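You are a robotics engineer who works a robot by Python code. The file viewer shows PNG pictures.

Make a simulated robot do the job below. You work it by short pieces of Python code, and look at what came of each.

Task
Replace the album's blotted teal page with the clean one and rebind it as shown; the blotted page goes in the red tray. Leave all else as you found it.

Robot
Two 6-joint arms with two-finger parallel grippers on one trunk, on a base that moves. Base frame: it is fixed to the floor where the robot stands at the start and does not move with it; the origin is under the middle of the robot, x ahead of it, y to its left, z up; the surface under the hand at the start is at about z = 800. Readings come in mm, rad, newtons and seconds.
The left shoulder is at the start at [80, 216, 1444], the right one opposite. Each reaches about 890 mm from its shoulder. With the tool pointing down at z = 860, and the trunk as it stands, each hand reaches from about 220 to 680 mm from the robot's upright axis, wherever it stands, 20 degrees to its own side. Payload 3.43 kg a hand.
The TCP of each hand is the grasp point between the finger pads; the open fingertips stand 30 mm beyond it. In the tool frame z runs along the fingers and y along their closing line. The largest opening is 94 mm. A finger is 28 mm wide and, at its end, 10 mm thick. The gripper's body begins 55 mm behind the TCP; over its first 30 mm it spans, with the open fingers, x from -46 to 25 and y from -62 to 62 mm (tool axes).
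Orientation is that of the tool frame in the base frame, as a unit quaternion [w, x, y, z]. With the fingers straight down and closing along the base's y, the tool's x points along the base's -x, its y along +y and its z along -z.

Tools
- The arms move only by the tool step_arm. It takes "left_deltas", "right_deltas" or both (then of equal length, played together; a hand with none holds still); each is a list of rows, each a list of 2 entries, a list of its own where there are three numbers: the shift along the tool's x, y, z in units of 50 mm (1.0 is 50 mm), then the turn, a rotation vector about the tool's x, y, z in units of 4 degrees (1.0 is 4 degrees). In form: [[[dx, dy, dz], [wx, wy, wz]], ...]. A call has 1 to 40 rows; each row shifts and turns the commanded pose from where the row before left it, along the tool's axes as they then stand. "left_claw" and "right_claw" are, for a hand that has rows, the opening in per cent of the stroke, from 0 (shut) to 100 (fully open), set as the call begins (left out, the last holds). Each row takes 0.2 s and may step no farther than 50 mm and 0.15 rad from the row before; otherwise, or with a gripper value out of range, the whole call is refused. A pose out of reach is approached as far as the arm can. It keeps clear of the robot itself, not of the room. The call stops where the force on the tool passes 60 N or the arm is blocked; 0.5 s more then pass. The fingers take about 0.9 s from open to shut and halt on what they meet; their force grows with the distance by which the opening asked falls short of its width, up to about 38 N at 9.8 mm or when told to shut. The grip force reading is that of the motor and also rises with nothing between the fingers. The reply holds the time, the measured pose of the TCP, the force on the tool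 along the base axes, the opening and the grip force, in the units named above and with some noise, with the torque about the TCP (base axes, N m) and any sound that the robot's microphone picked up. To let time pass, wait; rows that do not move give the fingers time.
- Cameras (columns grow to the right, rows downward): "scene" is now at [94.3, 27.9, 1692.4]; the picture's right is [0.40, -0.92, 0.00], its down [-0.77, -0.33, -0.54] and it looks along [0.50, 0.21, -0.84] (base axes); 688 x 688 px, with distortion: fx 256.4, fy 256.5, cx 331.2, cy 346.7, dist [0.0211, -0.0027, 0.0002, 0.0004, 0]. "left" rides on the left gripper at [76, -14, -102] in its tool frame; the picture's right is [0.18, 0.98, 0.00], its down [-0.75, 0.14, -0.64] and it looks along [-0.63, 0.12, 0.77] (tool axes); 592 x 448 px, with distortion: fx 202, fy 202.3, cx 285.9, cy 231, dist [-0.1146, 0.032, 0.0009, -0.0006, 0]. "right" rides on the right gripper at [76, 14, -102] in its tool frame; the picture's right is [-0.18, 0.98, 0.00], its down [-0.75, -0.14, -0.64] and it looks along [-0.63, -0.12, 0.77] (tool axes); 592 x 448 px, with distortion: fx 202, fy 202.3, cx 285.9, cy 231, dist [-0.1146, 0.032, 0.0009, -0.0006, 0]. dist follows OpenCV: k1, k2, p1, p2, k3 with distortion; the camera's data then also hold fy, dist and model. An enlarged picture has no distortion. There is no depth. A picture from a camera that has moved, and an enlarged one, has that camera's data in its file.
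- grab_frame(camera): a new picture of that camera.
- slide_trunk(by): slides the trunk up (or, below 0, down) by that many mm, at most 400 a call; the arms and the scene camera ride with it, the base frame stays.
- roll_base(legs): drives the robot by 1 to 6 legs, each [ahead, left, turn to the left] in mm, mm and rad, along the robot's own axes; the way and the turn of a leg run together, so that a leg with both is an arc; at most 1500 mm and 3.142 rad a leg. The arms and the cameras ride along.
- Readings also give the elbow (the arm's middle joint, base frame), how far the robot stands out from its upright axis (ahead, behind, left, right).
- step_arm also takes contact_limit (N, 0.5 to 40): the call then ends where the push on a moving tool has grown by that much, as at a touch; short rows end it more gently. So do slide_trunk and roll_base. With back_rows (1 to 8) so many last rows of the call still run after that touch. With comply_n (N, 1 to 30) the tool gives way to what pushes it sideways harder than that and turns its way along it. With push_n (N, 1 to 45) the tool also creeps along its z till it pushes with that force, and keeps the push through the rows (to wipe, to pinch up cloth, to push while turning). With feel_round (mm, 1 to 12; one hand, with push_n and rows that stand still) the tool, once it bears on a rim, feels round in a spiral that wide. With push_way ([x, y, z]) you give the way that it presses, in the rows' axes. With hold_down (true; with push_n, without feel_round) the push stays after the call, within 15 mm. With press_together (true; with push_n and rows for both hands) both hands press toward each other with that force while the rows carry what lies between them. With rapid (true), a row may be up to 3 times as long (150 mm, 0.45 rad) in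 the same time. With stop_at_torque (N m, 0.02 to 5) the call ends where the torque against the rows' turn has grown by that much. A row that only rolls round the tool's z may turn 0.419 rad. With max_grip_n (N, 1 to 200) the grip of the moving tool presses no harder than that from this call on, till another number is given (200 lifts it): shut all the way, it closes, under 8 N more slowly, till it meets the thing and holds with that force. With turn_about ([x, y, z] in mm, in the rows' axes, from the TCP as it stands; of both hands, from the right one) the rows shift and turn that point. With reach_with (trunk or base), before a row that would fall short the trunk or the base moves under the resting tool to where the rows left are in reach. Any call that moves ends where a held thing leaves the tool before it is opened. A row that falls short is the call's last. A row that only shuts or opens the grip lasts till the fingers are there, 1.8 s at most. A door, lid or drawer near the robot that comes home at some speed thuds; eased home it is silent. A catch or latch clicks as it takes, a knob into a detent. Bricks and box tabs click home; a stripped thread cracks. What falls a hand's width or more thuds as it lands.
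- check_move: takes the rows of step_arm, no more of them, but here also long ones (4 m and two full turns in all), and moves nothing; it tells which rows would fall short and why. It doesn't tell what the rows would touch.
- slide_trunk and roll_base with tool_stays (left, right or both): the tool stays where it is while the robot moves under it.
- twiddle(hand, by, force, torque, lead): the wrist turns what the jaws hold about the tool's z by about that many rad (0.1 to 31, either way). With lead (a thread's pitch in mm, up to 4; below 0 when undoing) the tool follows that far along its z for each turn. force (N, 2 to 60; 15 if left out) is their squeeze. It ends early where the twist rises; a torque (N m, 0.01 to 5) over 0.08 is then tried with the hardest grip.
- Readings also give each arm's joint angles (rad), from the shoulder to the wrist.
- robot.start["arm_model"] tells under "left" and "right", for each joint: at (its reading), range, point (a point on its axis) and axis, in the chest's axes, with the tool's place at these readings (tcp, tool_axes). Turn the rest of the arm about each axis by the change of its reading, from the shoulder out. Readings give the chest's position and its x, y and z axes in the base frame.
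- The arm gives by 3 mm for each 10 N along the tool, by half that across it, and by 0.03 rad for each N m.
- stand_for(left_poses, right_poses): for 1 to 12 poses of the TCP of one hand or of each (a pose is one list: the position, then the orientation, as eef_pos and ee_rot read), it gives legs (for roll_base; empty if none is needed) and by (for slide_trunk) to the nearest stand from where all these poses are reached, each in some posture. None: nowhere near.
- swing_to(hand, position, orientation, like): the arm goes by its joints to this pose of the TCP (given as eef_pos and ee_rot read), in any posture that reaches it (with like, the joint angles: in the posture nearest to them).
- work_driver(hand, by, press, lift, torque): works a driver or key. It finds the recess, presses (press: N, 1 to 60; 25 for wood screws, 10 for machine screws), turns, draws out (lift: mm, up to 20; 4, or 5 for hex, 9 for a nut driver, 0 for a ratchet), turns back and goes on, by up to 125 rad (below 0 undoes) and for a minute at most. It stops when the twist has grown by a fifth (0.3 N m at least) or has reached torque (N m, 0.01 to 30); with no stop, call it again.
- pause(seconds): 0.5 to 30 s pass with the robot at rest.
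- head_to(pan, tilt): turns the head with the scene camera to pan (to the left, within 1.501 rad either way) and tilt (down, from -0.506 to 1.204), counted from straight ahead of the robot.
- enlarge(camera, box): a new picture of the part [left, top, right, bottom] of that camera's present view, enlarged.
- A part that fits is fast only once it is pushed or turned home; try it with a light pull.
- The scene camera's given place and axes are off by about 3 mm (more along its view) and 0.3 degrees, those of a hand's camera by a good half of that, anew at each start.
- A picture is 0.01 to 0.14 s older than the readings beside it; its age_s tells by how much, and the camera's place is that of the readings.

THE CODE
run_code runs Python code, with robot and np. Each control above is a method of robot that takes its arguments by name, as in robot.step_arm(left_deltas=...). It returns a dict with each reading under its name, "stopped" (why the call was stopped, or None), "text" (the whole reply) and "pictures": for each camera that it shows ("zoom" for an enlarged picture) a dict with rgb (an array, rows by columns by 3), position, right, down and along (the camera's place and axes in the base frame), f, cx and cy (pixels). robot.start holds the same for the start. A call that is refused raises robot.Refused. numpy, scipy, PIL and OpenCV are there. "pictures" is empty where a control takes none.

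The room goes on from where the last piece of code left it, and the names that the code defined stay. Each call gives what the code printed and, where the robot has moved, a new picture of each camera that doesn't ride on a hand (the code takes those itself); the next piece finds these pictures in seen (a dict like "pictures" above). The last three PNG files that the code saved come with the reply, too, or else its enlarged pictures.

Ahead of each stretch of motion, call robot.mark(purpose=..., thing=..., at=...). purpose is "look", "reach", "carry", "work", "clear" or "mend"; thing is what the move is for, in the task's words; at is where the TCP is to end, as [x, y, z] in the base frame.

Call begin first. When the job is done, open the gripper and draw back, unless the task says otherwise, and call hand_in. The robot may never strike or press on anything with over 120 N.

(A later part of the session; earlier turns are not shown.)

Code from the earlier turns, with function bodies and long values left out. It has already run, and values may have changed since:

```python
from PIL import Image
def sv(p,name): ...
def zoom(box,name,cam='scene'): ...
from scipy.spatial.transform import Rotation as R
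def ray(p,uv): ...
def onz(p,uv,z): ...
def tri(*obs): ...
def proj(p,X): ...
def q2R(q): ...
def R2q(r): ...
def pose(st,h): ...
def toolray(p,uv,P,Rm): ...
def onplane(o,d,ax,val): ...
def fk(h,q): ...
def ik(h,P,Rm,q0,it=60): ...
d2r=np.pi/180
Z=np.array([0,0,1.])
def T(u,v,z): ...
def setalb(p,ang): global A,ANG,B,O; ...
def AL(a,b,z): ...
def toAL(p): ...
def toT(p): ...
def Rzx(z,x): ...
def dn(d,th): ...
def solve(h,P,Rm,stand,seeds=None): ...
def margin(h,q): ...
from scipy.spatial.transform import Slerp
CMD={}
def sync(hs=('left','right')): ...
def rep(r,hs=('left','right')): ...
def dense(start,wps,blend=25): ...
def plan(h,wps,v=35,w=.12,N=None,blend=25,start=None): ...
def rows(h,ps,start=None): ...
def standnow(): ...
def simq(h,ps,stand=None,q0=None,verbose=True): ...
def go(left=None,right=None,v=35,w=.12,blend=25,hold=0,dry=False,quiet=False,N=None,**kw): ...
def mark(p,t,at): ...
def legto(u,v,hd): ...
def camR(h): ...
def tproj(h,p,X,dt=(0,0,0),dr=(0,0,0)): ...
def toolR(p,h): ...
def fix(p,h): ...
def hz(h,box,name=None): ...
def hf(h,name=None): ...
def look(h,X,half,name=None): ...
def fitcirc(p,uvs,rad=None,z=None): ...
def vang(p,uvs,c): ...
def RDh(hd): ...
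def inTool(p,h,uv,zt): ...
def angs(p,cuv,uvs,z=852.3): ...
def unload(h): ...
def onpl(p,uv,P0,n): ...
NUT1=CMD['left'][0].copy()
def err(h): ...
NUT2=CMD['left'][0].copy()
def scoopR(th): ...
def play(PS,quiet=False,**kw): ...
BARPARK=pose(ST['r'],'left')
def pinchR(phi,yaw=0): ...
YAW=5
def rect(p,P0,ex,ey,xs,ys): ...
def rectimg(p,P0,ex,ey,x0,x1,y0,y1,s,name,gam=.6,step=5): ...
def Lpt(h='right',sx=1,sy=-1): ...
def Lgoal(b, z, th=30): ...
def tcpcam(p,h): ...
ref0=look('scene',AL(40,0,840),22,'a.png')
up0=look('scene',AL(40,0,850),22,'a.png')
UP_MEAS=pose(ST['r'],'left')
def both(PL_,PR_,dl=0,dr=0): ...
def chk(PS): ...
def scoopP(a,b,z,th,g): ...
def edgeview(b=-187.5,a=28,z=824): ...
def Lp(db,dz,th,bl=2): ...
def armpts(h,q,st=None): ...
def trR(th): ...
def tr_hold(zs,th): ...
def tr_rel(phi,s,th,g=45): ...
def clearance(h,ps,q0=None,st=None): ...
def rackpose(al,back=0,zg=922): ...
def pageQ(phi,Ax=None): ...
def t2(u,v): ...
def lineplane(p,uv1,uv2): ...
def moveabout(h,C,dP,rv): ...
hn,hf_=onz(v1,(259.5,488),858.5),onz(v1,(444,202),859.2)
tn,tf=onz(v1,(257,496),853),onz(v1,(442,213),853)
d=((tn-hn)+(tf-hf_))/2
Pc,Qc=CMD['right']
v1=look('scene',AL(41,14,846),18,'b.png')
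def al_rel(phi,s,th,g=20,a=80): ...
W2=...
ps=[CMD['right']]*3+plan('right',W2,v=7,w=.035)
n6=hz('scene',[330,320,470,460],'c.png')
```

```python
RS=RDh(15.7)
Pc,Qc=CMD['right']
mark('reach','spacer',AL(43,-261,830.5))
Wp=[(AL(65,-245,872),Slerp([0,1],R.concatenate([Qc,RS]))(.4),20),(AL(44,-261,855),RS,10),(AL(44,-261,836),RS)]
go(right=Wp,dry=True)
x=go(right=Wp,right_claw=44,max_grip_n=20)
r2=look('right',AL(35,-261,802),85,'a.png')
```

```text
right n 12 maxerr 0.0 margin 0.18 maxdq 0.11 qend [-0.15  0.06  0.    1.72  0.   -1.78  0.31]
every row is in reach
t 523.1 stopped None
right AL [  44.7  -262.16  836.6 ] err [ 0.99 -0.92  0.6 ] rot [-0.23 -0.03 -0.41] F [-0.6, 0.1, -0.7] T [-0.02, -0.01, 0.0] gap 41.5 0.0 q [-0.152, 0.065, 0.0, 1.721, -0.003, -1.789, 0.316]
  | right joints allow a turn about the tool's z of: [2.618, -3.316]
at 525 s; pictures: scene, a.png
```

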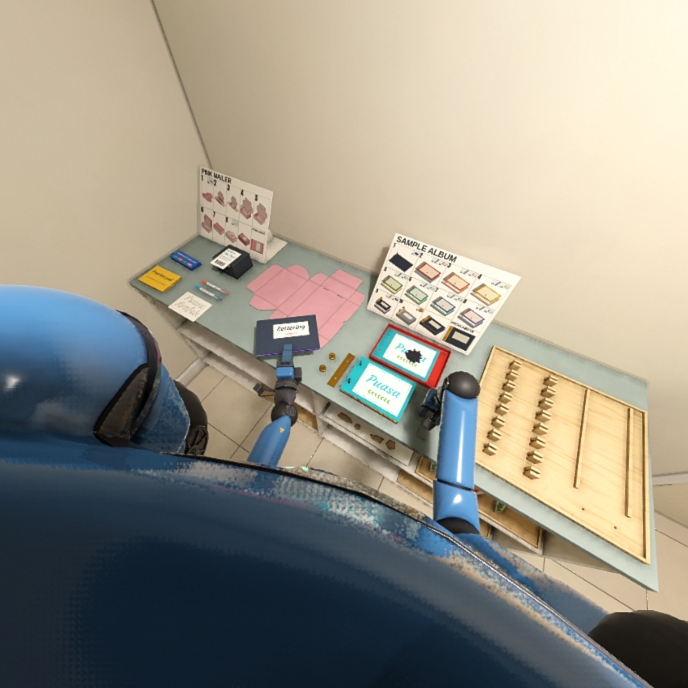

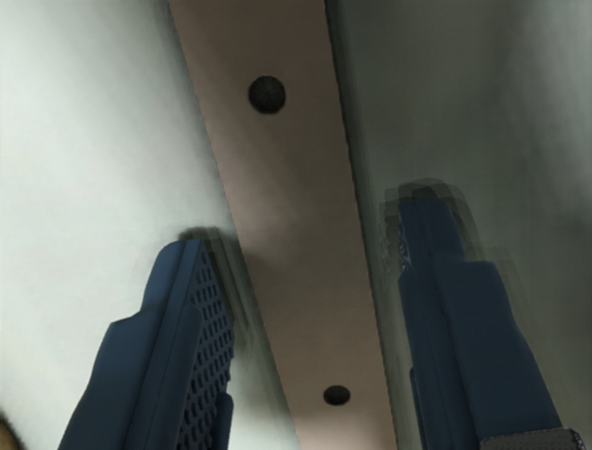

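```python
Pcam,Qcam=tcpcam(r2,'right')
H=[onz(r2,uv,802.5) for uv in [(267,95),(337,395)]];print([toAL(h) for h in H],toAL(Pcam))
d=(H[0]+H[1])/2-Pcam;d=B*(d@B)
Pc,Qc=CMD['right']
x=go(right=[(Pc+d-Z*3,Qc,1),(Pc+d-Z*11,Qc)],v=1.6,contact_limit=1.8)
x=play({'right':[(CMD['right'][0]+Z*.3,CMD['right'][1])]*6},right_claw=0)
Pc,Qc=CMD['right']
mark('carry','spacer',AL(41,14,858))
x=go(right=[(Pc+Z*50,Qc,30),(AL(42,-80,897),RS,40),(AL(42,14,893),RS)],v=35)
r2=look('right',AL(35,14,860),85,'a.png')
```

```text
[array([   4.1 , -260.67,  802.5 ]), array([  82.35, -260.41,  802.5 ])] [  42.37 -259.59  837.54]
t 528.6 stopped stopped in row 7 (right hand): the force on the tool changed by as much as was asked; the commanded pose now lies on the row's line, as far along as the tool got
right AL [  44.28 -262.55  830.7 ] err [ 0.43 -0.5   5.7 ] rot [-0.1  -0.13 -0.3 ] F [-0.2, -0.8, 0.4] T [0.02, 0.0, 0.03] gap 41.5 0.0 q [-0.148, 0.061, 0.0, 1.705, -0.002, -1.766, 0.312]
  | right joints allow a turn about the tool's z of: [2.618, -3.316]
  | stopped in row 7 (right hand): the force on the tool changed by as much as was asked; the commanded pose now lies on the row's line, as far along as the tool got
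t 531.3 stopped None
right AL [  43.52 -263.38  830.2 ] err [-0.5 -1.  -0.8] rot [0. 0. 0.] F [0.5, 0.7, 1.9] T [0.03, -0.01, -0.02] gap 27.0 17.3 q [-0.147, 0.059, 0.0, 1.705, 0.0, -1.766, 0.309]
  | right joints allow a turn about the tool's z of: [2.618, -3.316]
t 534.5 stopped None
right AL [ 39.14  14.35 893.7 ] err [-2.84 -0.45  0.7 ] rot [-0.23 -0.03 -0.3 ] F [-0.9, 0.3, 0.2] T [-0.03, -0.01, 0.02] gap 27.0 17.3 q [-0.674, 0.513, 0.0, 1.255, 0.0, -1.773, 0.836]
  | right joints allow a turn about the tool's z of: [2.094, -3.84]
at 536 s; pictures: scene, a.png
```

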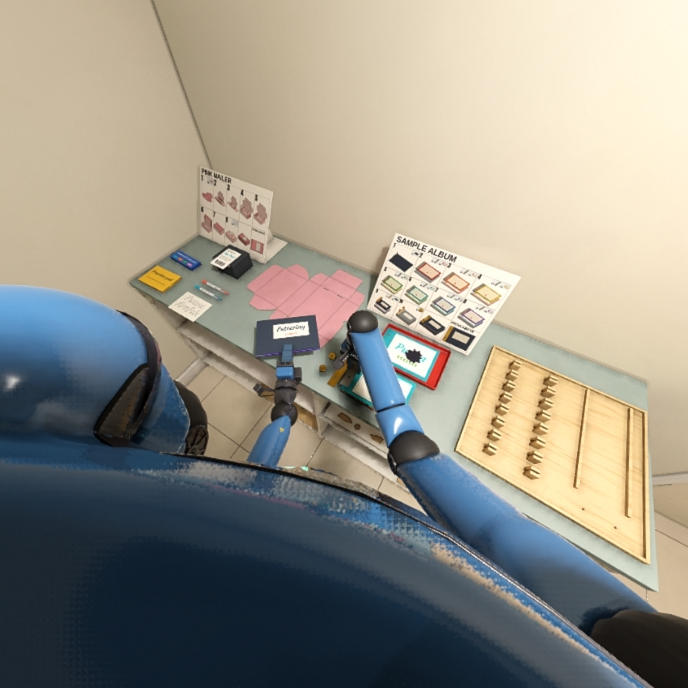

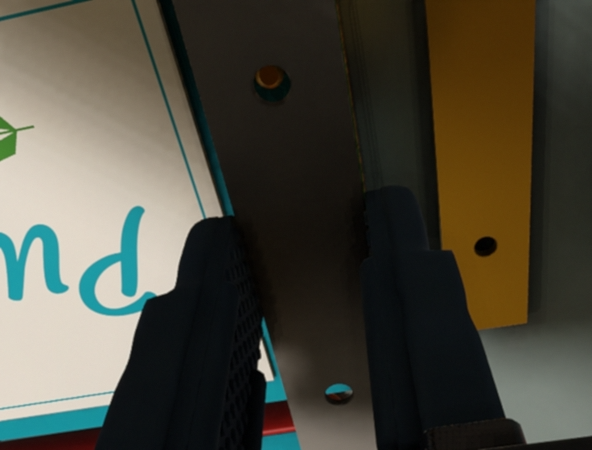

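```python
Pcam,Qcam=tcpcam(r2,'right');print(toAL(Pcam))
zs=Pcam[2]-28
H=[onz(r2,uv,zs) for uv in [(271.5,83),(339,394)]];print('holes',[toAL(h) for h in H],np.degrees(np.arctan2((H[1]-H[0])@B,(H[1]-H[0])@A)))
dzf=Pcam[2]-893.3
print('tip',toAL(onz(r2,(269,76),853+dzf)),'bar far hole',toAL(onz(r2,(486,246),803.5+dzf)))
E=[onz(r2,uv,826.7+dzf) for uv in [(161,0),(273,380)]];print('card edge',[toAL(e) for e in E],np.degrees(np.arctan2((E[1]-E[0])@B,(E[1]-E[0])@A)))
E=[onz(r2,uv,803.5+dzf) for uv in [(536,0),(527,323)]];print('bar edge',[toAL(e) for e in E],np.degrees(np.arctan2((E[1]-E[0])@B,(E[1]-E[0])@A)))
print('scene: posts',toAL(onz(n6,(96,291),853)),toAL(onz(n6,(154,203),853)),'card',toAL(onz(n6,(110,350),826.7)),toAL(onz(n6,(196,211),826.7)),'bar',toAL(onz(n6,(27,285),803.5)),toAL(onz(n6,(86,202),803.5)))
r3=look('right',AL(1,14,860),22,'a.png')
```

```text
[ 39.33  15.33 893.6 ]
holes [array([  0.25,  15.69, 865.6 ]), array([ 78.67,  15.07, 865.6 ])] -0.45214100933089807
tip [  2.32  14.05 853.3 ] bar far hole [ 79.79  64.41 803.8 ]
card edge [array([-10.81,  -8.99, 827.  ]), array([102.97, -10.05, 827.  ])] -0.533043763630321
bar edge [array([ 10.79,  78.84, 803.8 ]), array([113.36,  77.63, 803.8 ])] -0.6750629180082777
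scene: posts [ -0.34  13.66 853.  ] [ 79.28  13.38 853.  ] card [-21.21 -11.09 826.7 ] [104.01 -10.17 826.7 ] bar [ -0.47  66.81 803.5 ] [ 80.32  65.63 803.5 ]
at 538 s; pictures: a.png
```

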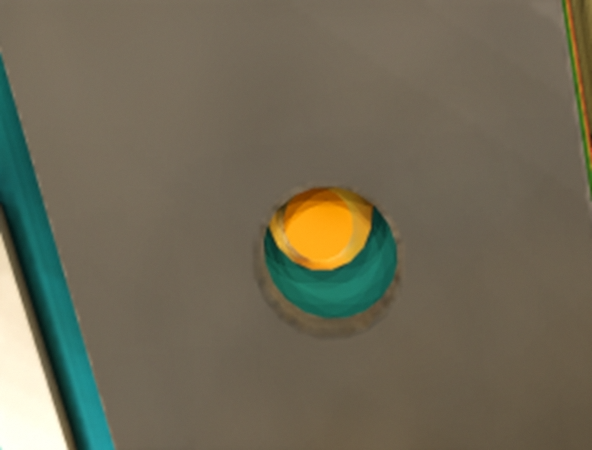

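```python
h0=onz(r3,(328,261),zs);t0=onz(r3,(320,228),zs-12.4);d=t0-h0;d[2]=0;print(d@A,d@B)
Pc,Qc=CMD['right']
P1,Q1=moveabout('right',Pc-A*39.5,d,Z*.4*d2r)
x=go(right=[(P1-Z*5,Q1,2),(P1-Z*18,Q1)],v=2.5,contact_limit=1.5)
r2=look('right',AL(35,14,850),85,'a.png')
```

```text
1.7328377553588525 -1.5207834996455238
t 542.4 stopped stopped in row 7 (right hand): the force on the tool changed by as much as was asked; the commanded pose now lies on the row's line, as far along as the tool got
right AL [ 42.6   14.09 881.9 ] err [-1.45  0.97  6.9 ] rot [-0.24  0.08 -0.23] F [-1.2, -0.9, 0.2] T [0.0, 0.0, 0.0] gap 27.0 17.0 q [-0.667, 0.515, 0.0, 1.22, 0.0, -1.738, 0.822]
  | right joints allow a turn about the tool's z of: [2.094, -3.665]
  | stopped in row 7 (right hand): the force on the tool changed by as much as was asked; the commanded pose now lies on the row's line, as far along as the tool got
at 544 s; pictures: scene, a.png
```

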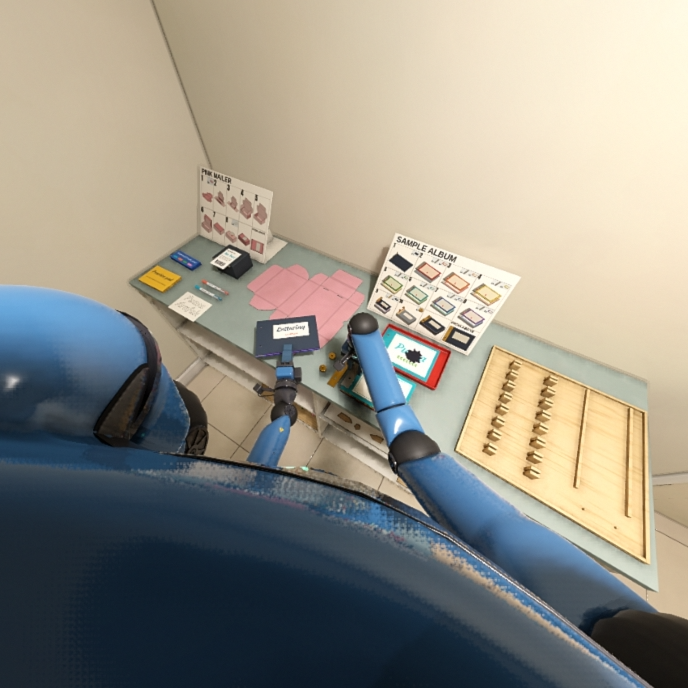

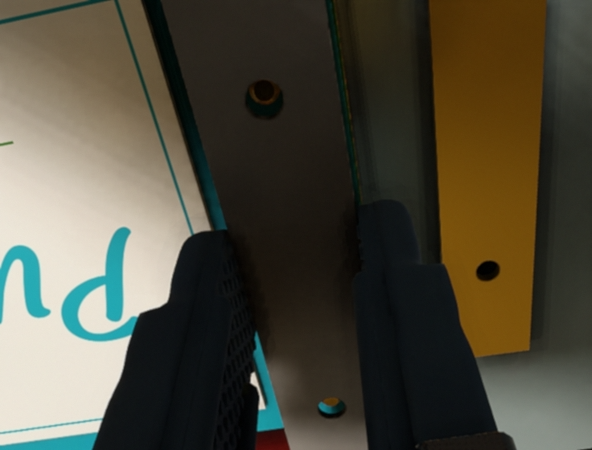

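```python
Pc,Qc=CMD['right']
x=go(right=[(Pc-A*1.4-Z*.5,Qc,.3),(Pc-A*1.4-Z*24,Qc)],v=3,contact_limit=2.5)
r2=look('right',AL(35,14,832),85,'a.png')
```

```text
t 548.2 stopped None
right AL [ 40.69  13.59 859.  ] err [-0.35 -0.62  1.1 ] rot [0.   0.   0.11] F [-0.1, 0.4, 0.0] T [0.04, 0.02, -0.02] gap 27.0 16.7 q [-0.668, 0.51, 0.0, 1.154, 0.0, -1.667, 0.822]
  | right joints allow a turn about the tool's z of: [2.094, -3.84]
at 550 s; pictures: scene, a.png
```

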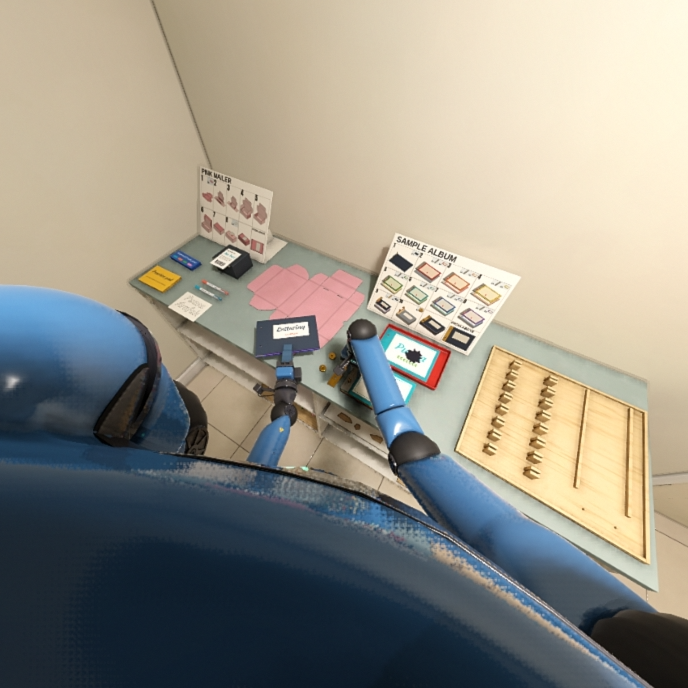

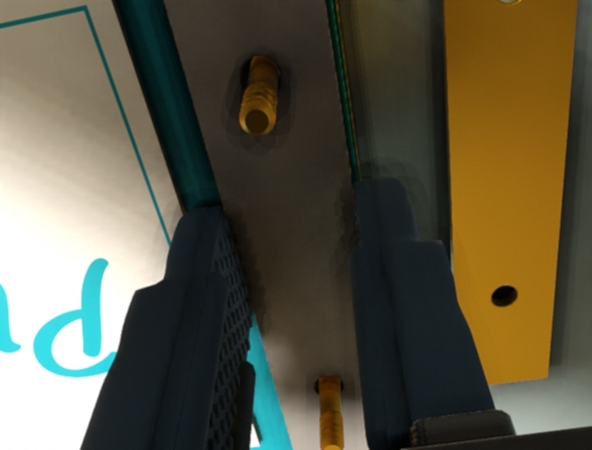

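```python
Pc,Qc=CMD['right']
mark('clear','spacer',scoopP(40,-208,848,12,40)[0])
x=play({'right':[(Pc-Z*1,Qc),(Pc-Z*1,Qc),(Pc-Z*1,Qc)]},right_claw=42.5,quiet=True,max_grip_n=200)
Ps,Qs=scoopP(40,-208,848,12,40)
Wp=[(Pc+Z*40,Qc,15),(AL(40,-120,905),Slerp([0,1],R.concatenate([Qc,Qs]))(.45),50),(Ps+Z*15-B*3,Qs,10),(Ps,Qs)]
ps=plan('right',Wp);simq('right',ps)
print([(round(toAL(P+Q.apply([0,-30,30]))[1]),round((P+Q.apply([0,-30,30]))[2]),round((P+Q.apply([0,-62,-55]))[2])) for P,Q in ps])
x=go(right=Wp)
p0=look('scene',AL(41,14,846),18,'b.png')
v3=look('right',AL(41,14,845),45,'a.png')
Image.fromarray(ref0['rgb']).save('c.png')
```

```text
right n 15 maxerr 0.0 margin 0.24 maxdq 0.18 qend [ 0.32  0.05  0.    1.34  1.33 -1.69 -0.21]
[(-16, 836, 921), (-17, 861, 946), (-38, 866, 947), (-60, 865, 940), (-81, 864, 933), (-101, 863, 924), (-119, 861, 915), (-135, 860, 904), (-150, 858, 893), (-163, 856, 881), (-177, 855, 869), (-190, 854, 858), (-203, 853, 847), (-212, 847, 833), (-210, 838, 825)]
t 555.2 stopped None
right AL [  41.4 -234.7  874.4] err [ 1.76 -1.07  0.6 ] rot [0.17 0.16 0.2 ] F [-0.1, -0.4, -0.8] T [0.0, 0.0, -0.05] gap 40.3 0.1 q [0.323, 0.059, 0.0, 1.33, 1.337, -1.698, -0.216]
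  | right joints allow a turn about the tool's z of: [3.142, -2.793]
at 558 s; pictures: scene, b.png, a.png, c.png
```

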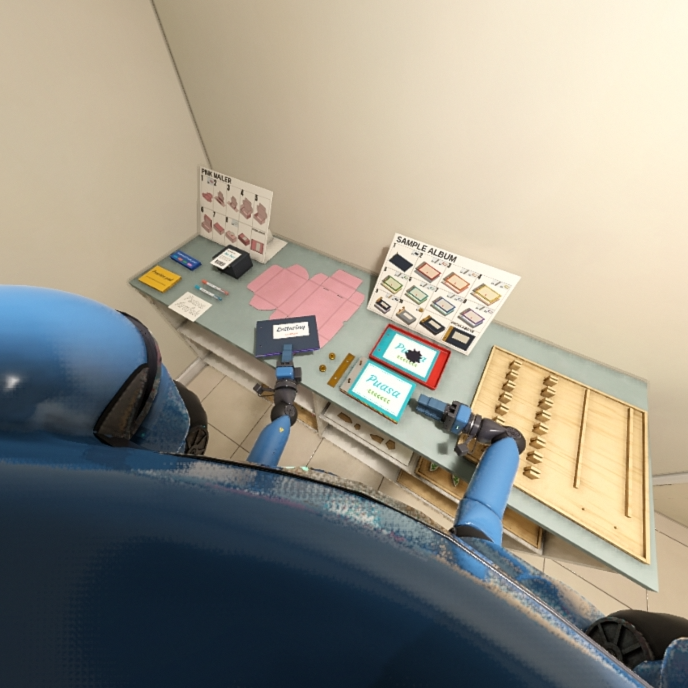

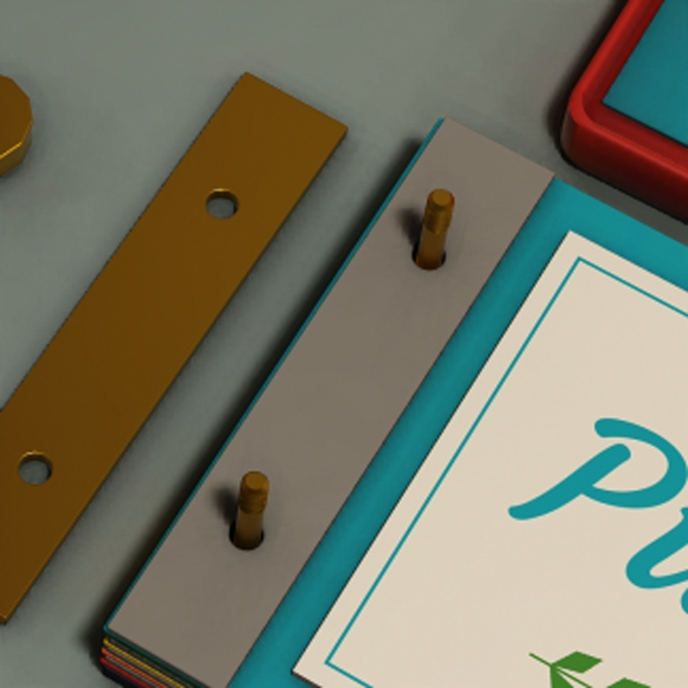

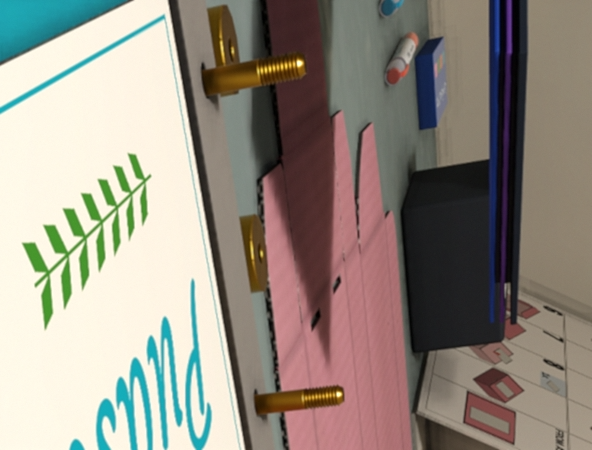

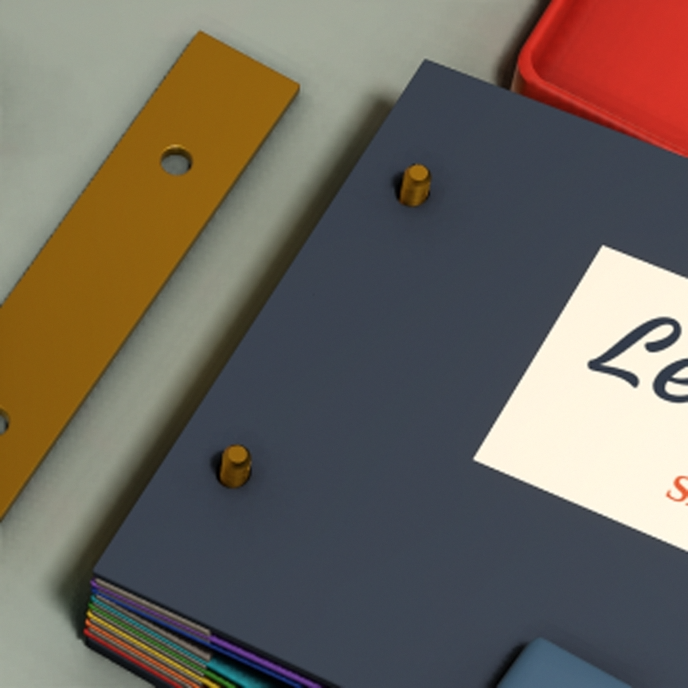

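```python
def lm(p,uvs): return np.mean([onz(p,uv,803.5) for uv in uvs],0)
LM0=lm(ref0,[(176,160),(199,31),(300,87)]);LM1=lm(p0,[(221,203),(246,72),(347,128)])
T0=[onz(ref0,uv,853) for uv in [(236,452),(418,172)]];T1=[onz(p0,uv,853) for uv in [(255,479),(440,196)]]
print([toAL(t) for t in T0],[toAL(t) for t in T1],toAL(LM0),toAL(LM1))
sh=(T1[0]+T1[1]-T0[0]-T0[1])/2-(LM1-LM0)
dang=np.arctan2((T1[1]-T1[0])@B,(T1[1]-T1[0])@A)-np.arctan2((T0[1]-T0[0])@B,(T0[1]-T0[0])@A);print(sh@A,sh@B,np.degrees(dang))
C0=(T0[0]+T0[1])/2;rr=R.from_rotvec(Z*dang)
PU_=C0+rr.apply(UP_MEAS[0]-C0)+sh;QU_=rr*UP_MEAS[1]
print(toAL(PU_),toAL(CMD['left'][0]))
Lw=[(AL(-25,80,908),pinchR(0,-12),60),(PU_+Z*14+B*22,pinchR(9,YAW),12),(PU_+Z*1,QU_)]
go(left=Lw,dry=True,v=25,w=.08)
mark('carry','pages above the teal page',PU_-Z*33)
x=go(left=Lw,v=25,w=.08)
p1=look('scene',AL(41,14,860),18,'b.png')
v3=look('right',AL(41,14,855),40,'a.png')
l1=look('left',AL(-34,-45,865),100,'c.png')
```

```text
[array([  0.15,   7.26, 853.  ]), array([ 79.99,   7.13, 853.  ])] [array([  1.44,  14.36, 853.  ]), array([ 81.34,  14.4 , 853.  ])] [102.2   65.04 803.5 ] [102.25  65.03 803.5 ]
1.2668733068116642 7.196285715605949 0.11973794459089271
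[-35.79 -73.   887.4 ] [-47.83 220.04 899.4 ]
left n 14 maxerr 0.0 margin 0.59 maxdq 0.09 qend [-0.79 -0.41  0.    1.66 -2.06 -0.64  0.8 ]
every row is in reach
t 563.5 stopped None
left AL [-36.27 -72.62 887.4 ] err [-0.57  0.24 -1.  ] rot [ 0.34  0.16 -0.02] F [-0.1, 1.2, -2.8] T [0.01, 0.18, 0.02] gap 10.3 37.0 q [-0.798, -0.408, 0.0, 1.651, -2.063, -0.642, 0.794]
  | left joints allow a turn about the tool's z of: [3.84, -2.094]
at 567 s; pictures: scene, b.png, a.png, c.png
```

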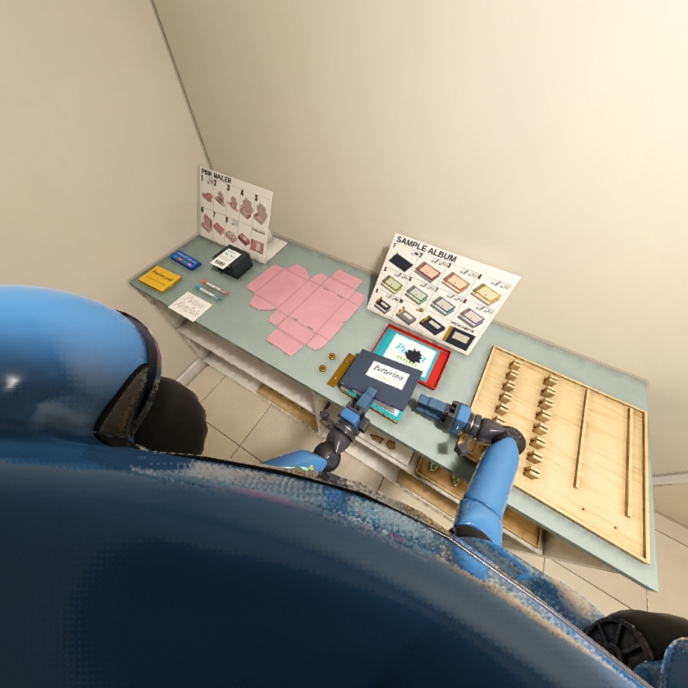

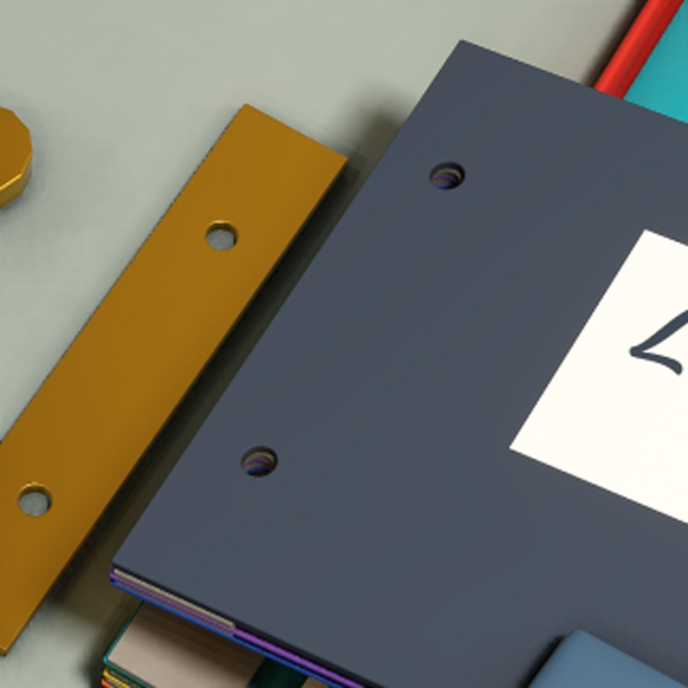

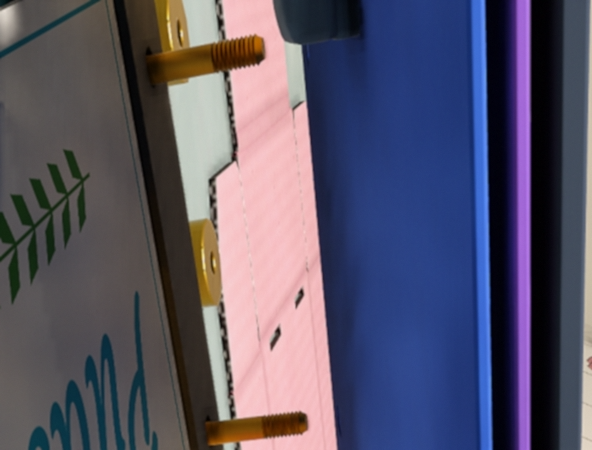

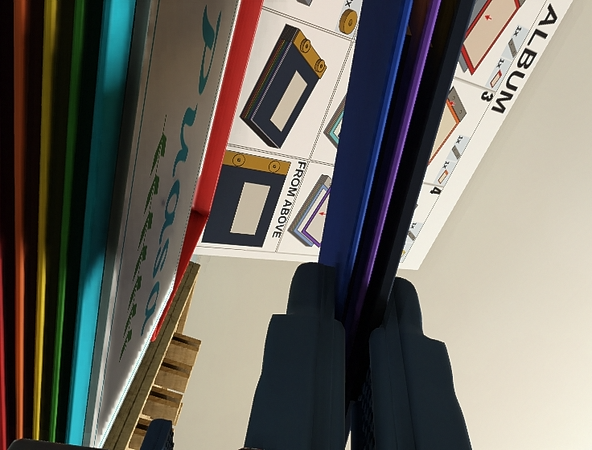

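```python
tn_,tf_=onpl(v3,(265,50),T1[0],B),onpl(v3,(308,422),T1[1],B);print('tips',toAL(tn_),toAL(tf_))
E=[onpl(v3,uv,AL(0,27.5,0),B) for uv in [(302,50),(338,449)]];print([toAL(e) for e in E])
gn=np.interp(toAL(tn_)[0],[toAL(E[0])[0],toAL(E[1])[0]],[E[0][2],E[1][2]])-tn_[2]
gf=np.interp(toAL(tf_)[0],[toAL(E[0])[0],toAL(E[1])[0]],[E[0][2],E[1][2]])-tf_[2];print('edge above tips',gn,gf)
LM2=lm(p1,[(221,235),(246,104),(347,159)])
Hn,Hf=onz(p1,(259,461),853+gn+14.5)-(LM2-LM1),onz(p1,(447,176),853+gf+14.5)-(LM2-LM1)
print('holes now',toAL(Hn),toAL(Hf),'minus tips',toAL(Hn)-toAL(T1[0]),toAL(Hf)-toAL(T1[1]))
# the same relation when the bundle was picked
print('at pick',toAL(onz(ref0,(233,472),842))-toAL(T0[0]),toAL(onz(ref0,(411,191),842))-toAL(T0[1]))
LMu=lm(up0,[(176,176),(199,47),(300,101)])
print('after lift',toAL(onz(up0,(243,417),873.5)-(LMu-LM0))-toAL(T0[0]),toAL(onz(up0,(428,134),873)-(LMu-LM0))-toAL(T0[1]))
for nm,p,z in (('a.png',p1,874),('b.png',up0,874)):
    c=AL(0,14 if p is p1 else 7,z)
    ims=[rect(p,c+A*a,-B,A,np.arange(-10,10,.06),np.arange(10,-10,-.06)) for a in (0,80)]
    Image.fromarray((255*(np.hstack(ims)/255)**.55).astype(np.uint8)).save(nm)
```

```text
tips [  3.7   14.36 852.82] [ 82.68  14.4  853.08]
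[array([  6.5 ,  27.5 , 858.83]), array([ 95.01,  27.5 , 858.  ])]
edge above tips 6.009698220498308 5.042904093351012
holes now [  2.32  15.33 873.51] [ 82.45  15.47 872.54] minus tips [ 0.88  0.97 20.51] [ 1.12  1.07 19.54]
at pick [  0.56   0.23 -11.  ] [  1.02   1.02 -11.  ]
after lift [ 1.43  0.7  20.5 ] [ 1.66  0.8  20.  ]
at 567 s; pictures: a.png, b.png
```

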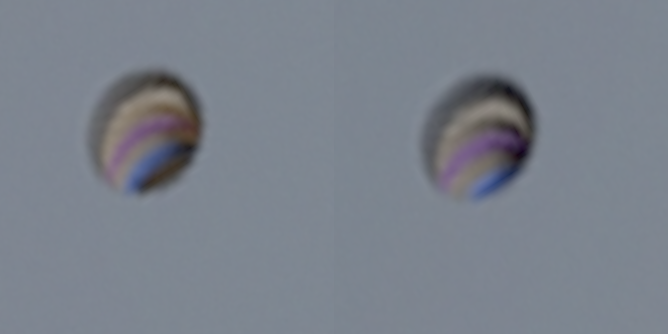

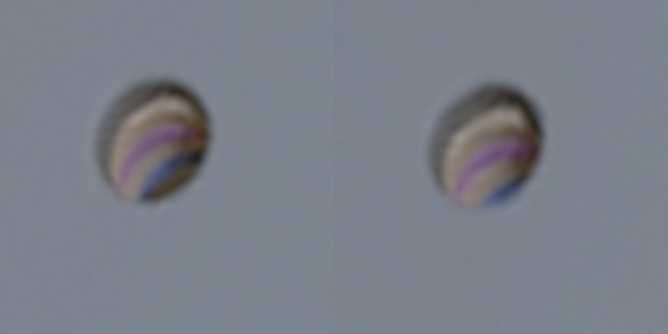

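```python
Pc,Qc=CMD['left']
x=go(left=[(Pc-B*.3-Z*3,Qc,1),(Pc-B*.3-Z*30,Qc)],v=2,contact_limit=3)
p1=look('scene',AL(41,14,850),18,'b.png')
v3=look('right',AL(41,14,845),40,'a.png')
```

```text
t 573.3 stopped None
left AL [-37.78 -74.27 857.2 ] err [-1.65 -1.47 -1.2 ] rot [ 0.42 -0.13 -0.04] F [-0.1, 0.3, -1.3] T [0.09, 0.03, -0.01] gap 10.3 37.7 q [-0.801, -0.367, 0.0, 1.513, -2.171, -0.696, 0.93]
  | left joints allow a turn about the tool's z of: [3.84, -2.094]
at 576 s; pictures: scene, b.png, a.png
```

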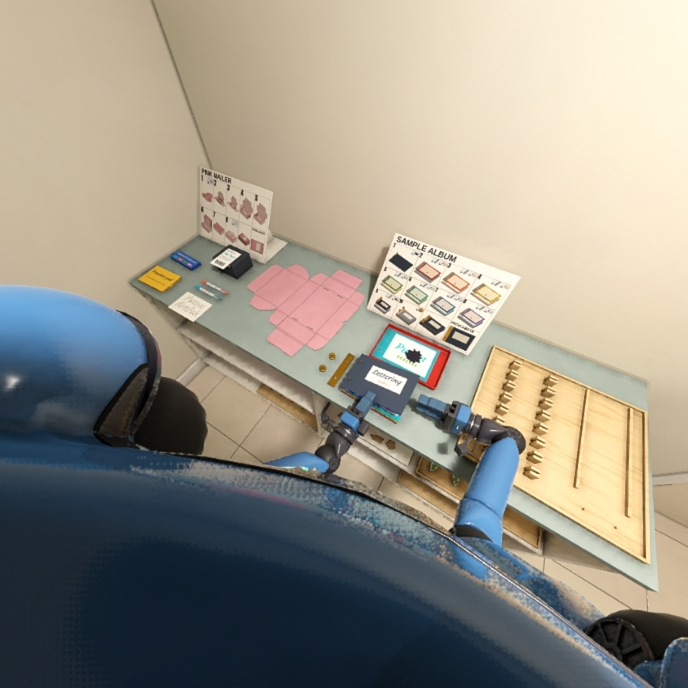

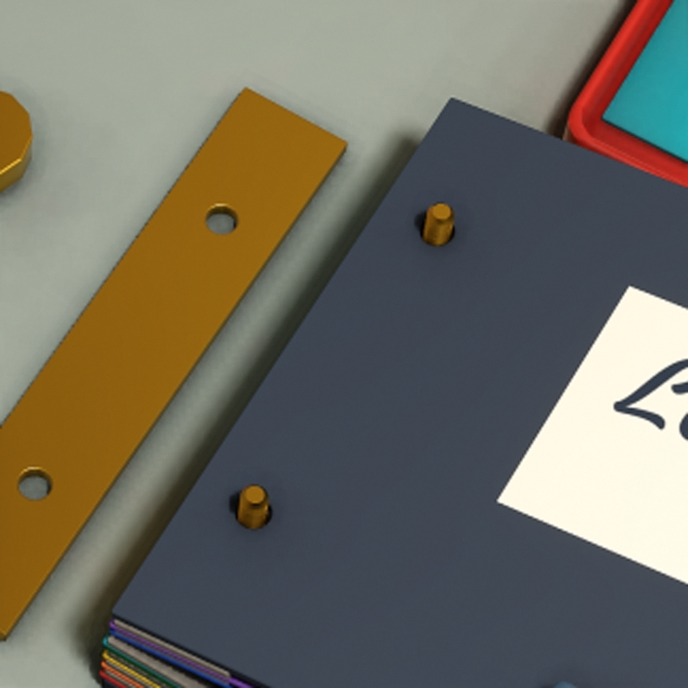

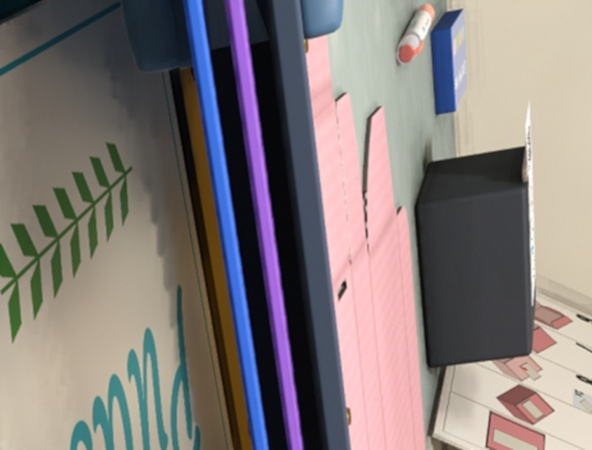

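```python
E=[onpl(v3,uv,AL(0,-176.5,0),B) for uv in [(186,0),(250,449)]];print([toAL(e) for e in E])
Pcam,Qcam=tcpcam(v3,'right');dP=CMD['right'][0]-Pcam;print(dP)
ze=float(np.mean([e[2] for e in E]))
def sup(b,z,s,th,g=40):
    Q=scoopR(th);return AL(40,b,z)+Q.apply([0,g/2+.7,s-30])+dP*0,Q
def sup(b,z,s,th,g=40):
    Q=scoopR(th);return AL(40,b,z)+Q.apply([0,g/2-.7,s-30])+dP,Q
mark('reach','pages above the teal page',sup(-176.5,ze,12,20)[0])
x=go(right=[sup(-176.5,ze-6,-8,20)+(5,),sup(-176.5,ze-5,12,20)+(2,),sup(-176.5,ze-.3,12,20)],v=8,w=.06)
v3=look('right',Lpt(),35,'a.png')
n6=hz('scene',[330,330,460,460],'c.png')
```

```text
[array([ -22.98, -176.5 ,  872.48]), array([  19.64, -176.5 ,  871.69])]
[-0.35  0.41  0.57]
t 579.0 stopped None
right AL [  41.36 -187.38  896.5 ] err [ 1.82 -0.58 -0.15] rot [0.3  0.25 0.25] F [-0.1, 0.1, 0.2] T [-0.01, 0.0, -0.02] gap 40.3 0.1 q [0.173, 0.016, 0.0, 1.538, 1.229, -1.588, -0.019]
  | right joints allow a turn about the tool's z of: [2.967, -2.967]
at 581 s; pictures: scene, a.png, c.png
```

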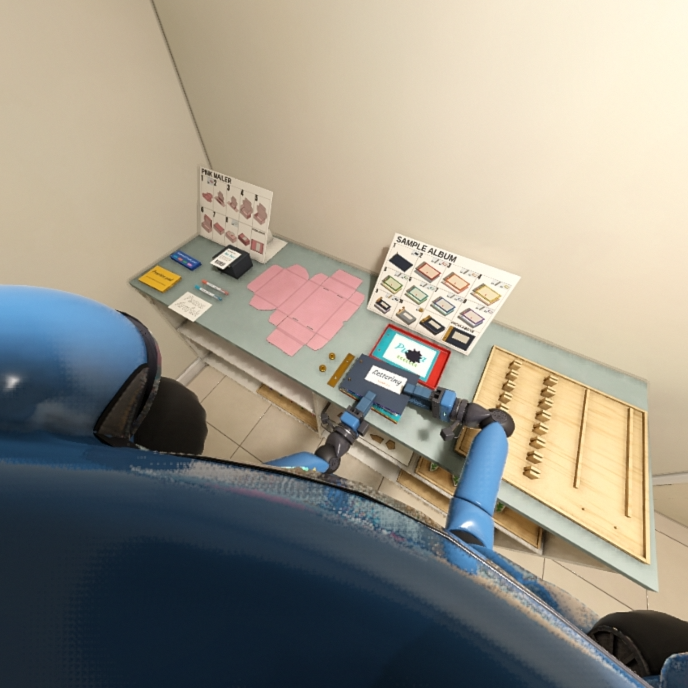

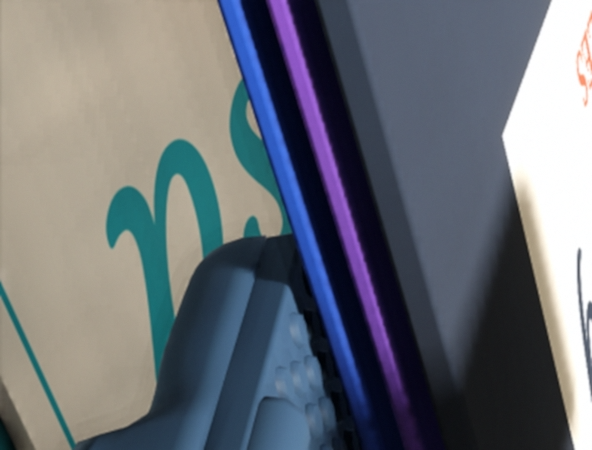

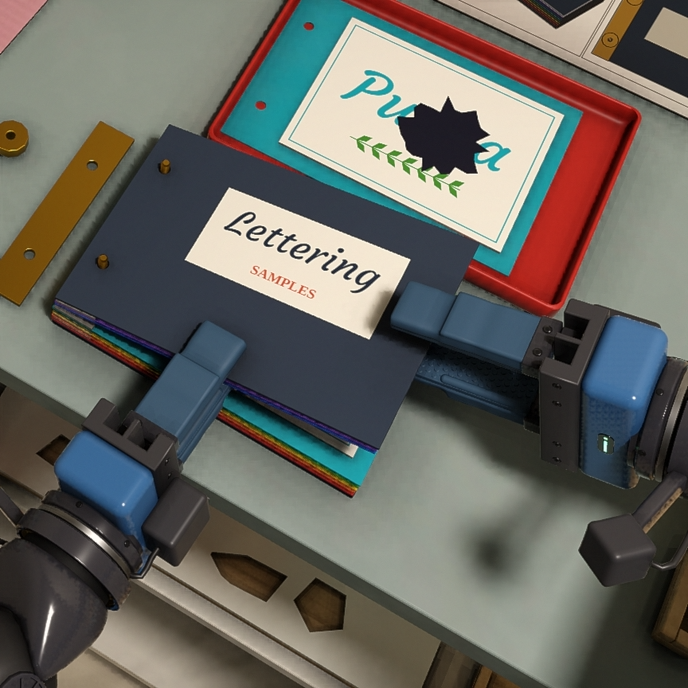

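```python
Pc,Qc=CMD['left']
mark('clear','pages above the teal page',Pc-A*35)
ps=[(Pc-Z*.7,Qc),(Pc-Z*1.5,Qc),(Pc-Z*1.5,Qc),(Pc-Z*1.5,Qc)]+plan('left',[(Pc-Z*1.5-A*35+B*3,Qc)],v=12,start=(Pc-Z*1.5,Qc))
x=play({'left':ps},left_claw=24)
def bl_rel(phi,s,th): return sup(28-209.5*np.cos(phi*d2r),827.2+209.5*np.sin(phi*d2r),s,th)
Pe,Qe=scoopP(40,-184.3,832,30,40)
W2=[bl_rel(8,9,26),bl_rel(4.2,4.5,30)+(2,),(Pe+dP,Qe,2),(Pe+dP-B*9,Qe)]
mark('carry','pages above the teal page',W2[-1][0])
x=go(right=W2,v=6,w=.035)
l1=look('left',AL(-34,-15,828),75)
rectimg(l1,AL(-33,0,0),B,Z,35,-60,858,795,9,'a.png')
v3=look('right',AL(15,-182,825),45,'b.png')
n6=hz('scene',[315,325,455,465],'c.png')
```

```text
t 584.2 stopped None
left AL [-71.85 -71.95 855.9 ] err [-0.57 -1.87 -1.  ] rot [ 0.35  0.03 -0.12] F [-0.6, -0.6, 0.5] T [-0.01, 0.03, 0.01] gap 22.4 0.1 q [-0.923, -0.431, 0.0, 1.548, -2.082, -0.806, 0.883]
  | left joints allow a turn about the tool's z of: [3.84, -2.094]
t 586.7 stopped None
right AL [  40.25 -210.98  864.6 ] err [ 1.06 -1.97 -0.29] rot [0.42 0.12 0.34] F [-0.9, 0.0, 0.1] T [0.04, -0.04, 0.02] gap 40.1 0.0 q [0.194, 0.014, 0.0, 1.541, 1.056, -1.6, -0.037]
  | right joints allow a turn about the tool's z of: [2.967, -2.967]
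at 587 s; pictures: scene, a.png, b.png, c.png
```

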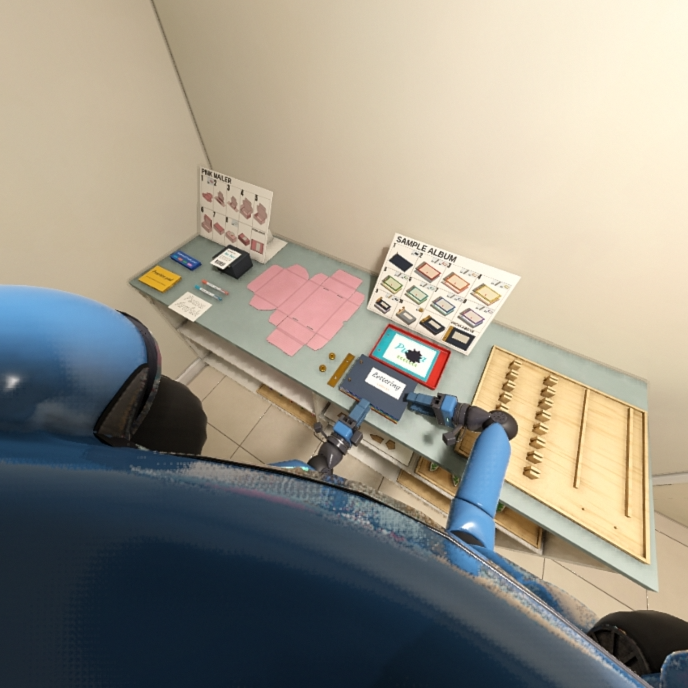

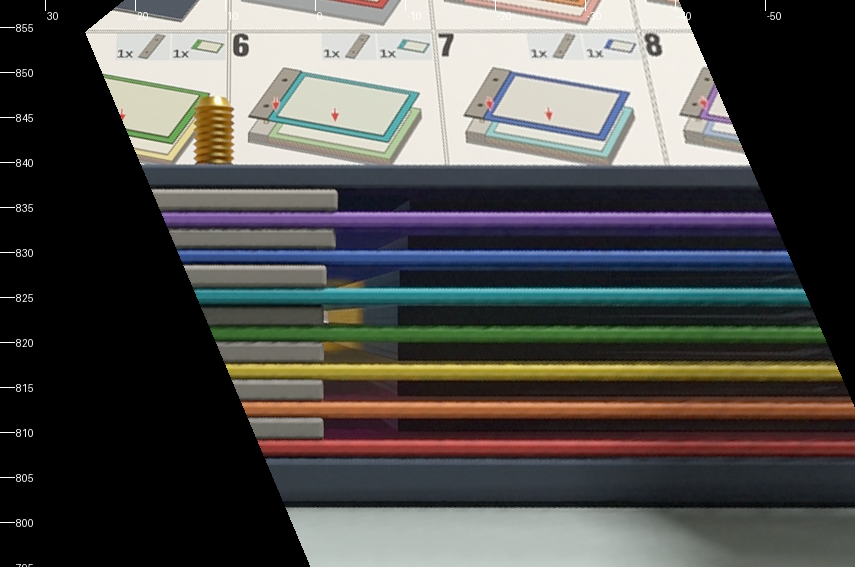

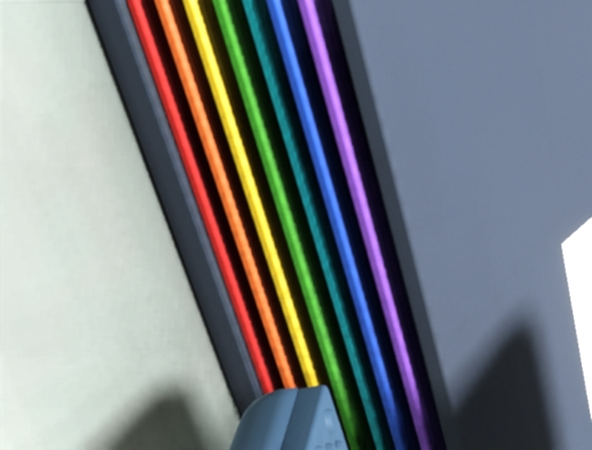

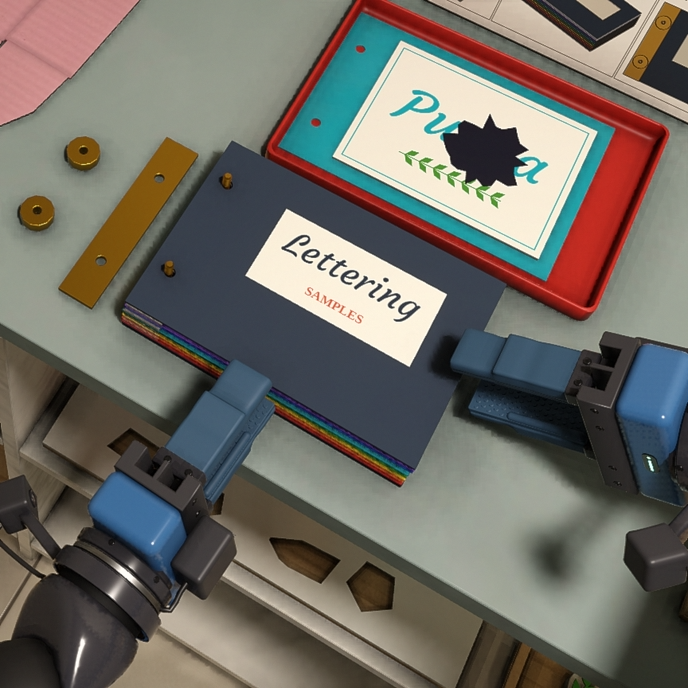

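```python
BH=[onz(n6,uv,803.5) for uv in [(100,260),(159,177)]];NU=[onz(n6,uv,812) for uv in [(37,210),(83,150)]];PT=[onz(n6,uv,853) for uv in [(170,264),(227,176)]]
print([toAL(p) for p in BH+NU+PT],toAL(NUT1),toAL(NUT2),toAL(BARPARK[0]))
RBar=RDh(15.1)
Pc,Qc=CMD['left']
PB=AL(42,66,0)
Lw=[(AL(-75,-60,885),Qc,15),(AL(-50,35,905),Slerp([0,1],R.concatenate([RBar,Qc]))(.5),60),(PB+Z*878,RBar,20),(PB+Z*838,RBar)]
Rh3=Rzx(dn(B,45),-A)
Pr,Qr=CMD['right']
Rw=[(Pr+Z*28-B*2,Qr,10),(AL(40,-150,885),Rh3,10),(AL(40,-150,870),Rh3)]
go(left=Lw,right=Rw,dry=True,w=.13)
mark('reach','brass bar',PB+Z*831)
x=go(left=Lw,right=Rw,w=.13,left_claw=42,right_claw=0)
n4=look('left',AL(30,66,803),85,'a.png')
n9=look('right',AL(40,14,845),60,'b.png')
```

```text
[array([ -0.27,  66.95, 803.5 ]), array([ 80.53,  65.78, 803.5 ]), array([  5.65, 124.12, 812.  ]), array([ 65.83, 122.95, 812.  ]), array([  1.45,  13.94, 853.  ]), array([ 80.85,  14.28, 853.  ])] [  7.52 123.07 832.7 ] [ 67.52 122.72 833.4 ] [ 41.49  64.94 830.1 ]
left n 19 maxerr 0.0 margin 0.16 maxdq 0.22 qend [-0.12  0.2   0.    1.56  0.   -1.76 -0.05]
right n 19 maxerr 0.0 margin 0.37 maxdq 0.03 qend [-0.07  0.03  0.    1.68  0.76 -1.51  0.25]
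every row is in reach
t 591.0 stopped None
left AL [ 40.82  65.13 837.8 ] err [-0.9  -1.16 -0.2 ] rot [ 0.39 -0.3  -0.04] F [0.8, 0.0, -0.6] T [-0.02, 0.0, -0.03] gap 39.3 0.0 q [-0.127, 0.192, 0.0, 1.566, -0.005, -1.751, -0.044]
right AL [  41.14 -150.92  869.9 ] err [ 1.35 -0.58 -0.1 ] rot [ 0.01 -0.09  0.24] F [-0.6, 1.0, 0.2] T [-0.03, 0.01, -0.02] gap 0.0 28.6 q [-0.061, 0.03, 0.0, 1.679, 0.766, -1.52, 0.246]
  | left joints allow a turn about the tool's z of: [2.967, -2.967]
  | right joints allow a turn about the tool's z of: [2.618, -3.142]
at 591 s; pictures: scene, a.png, b.png
```

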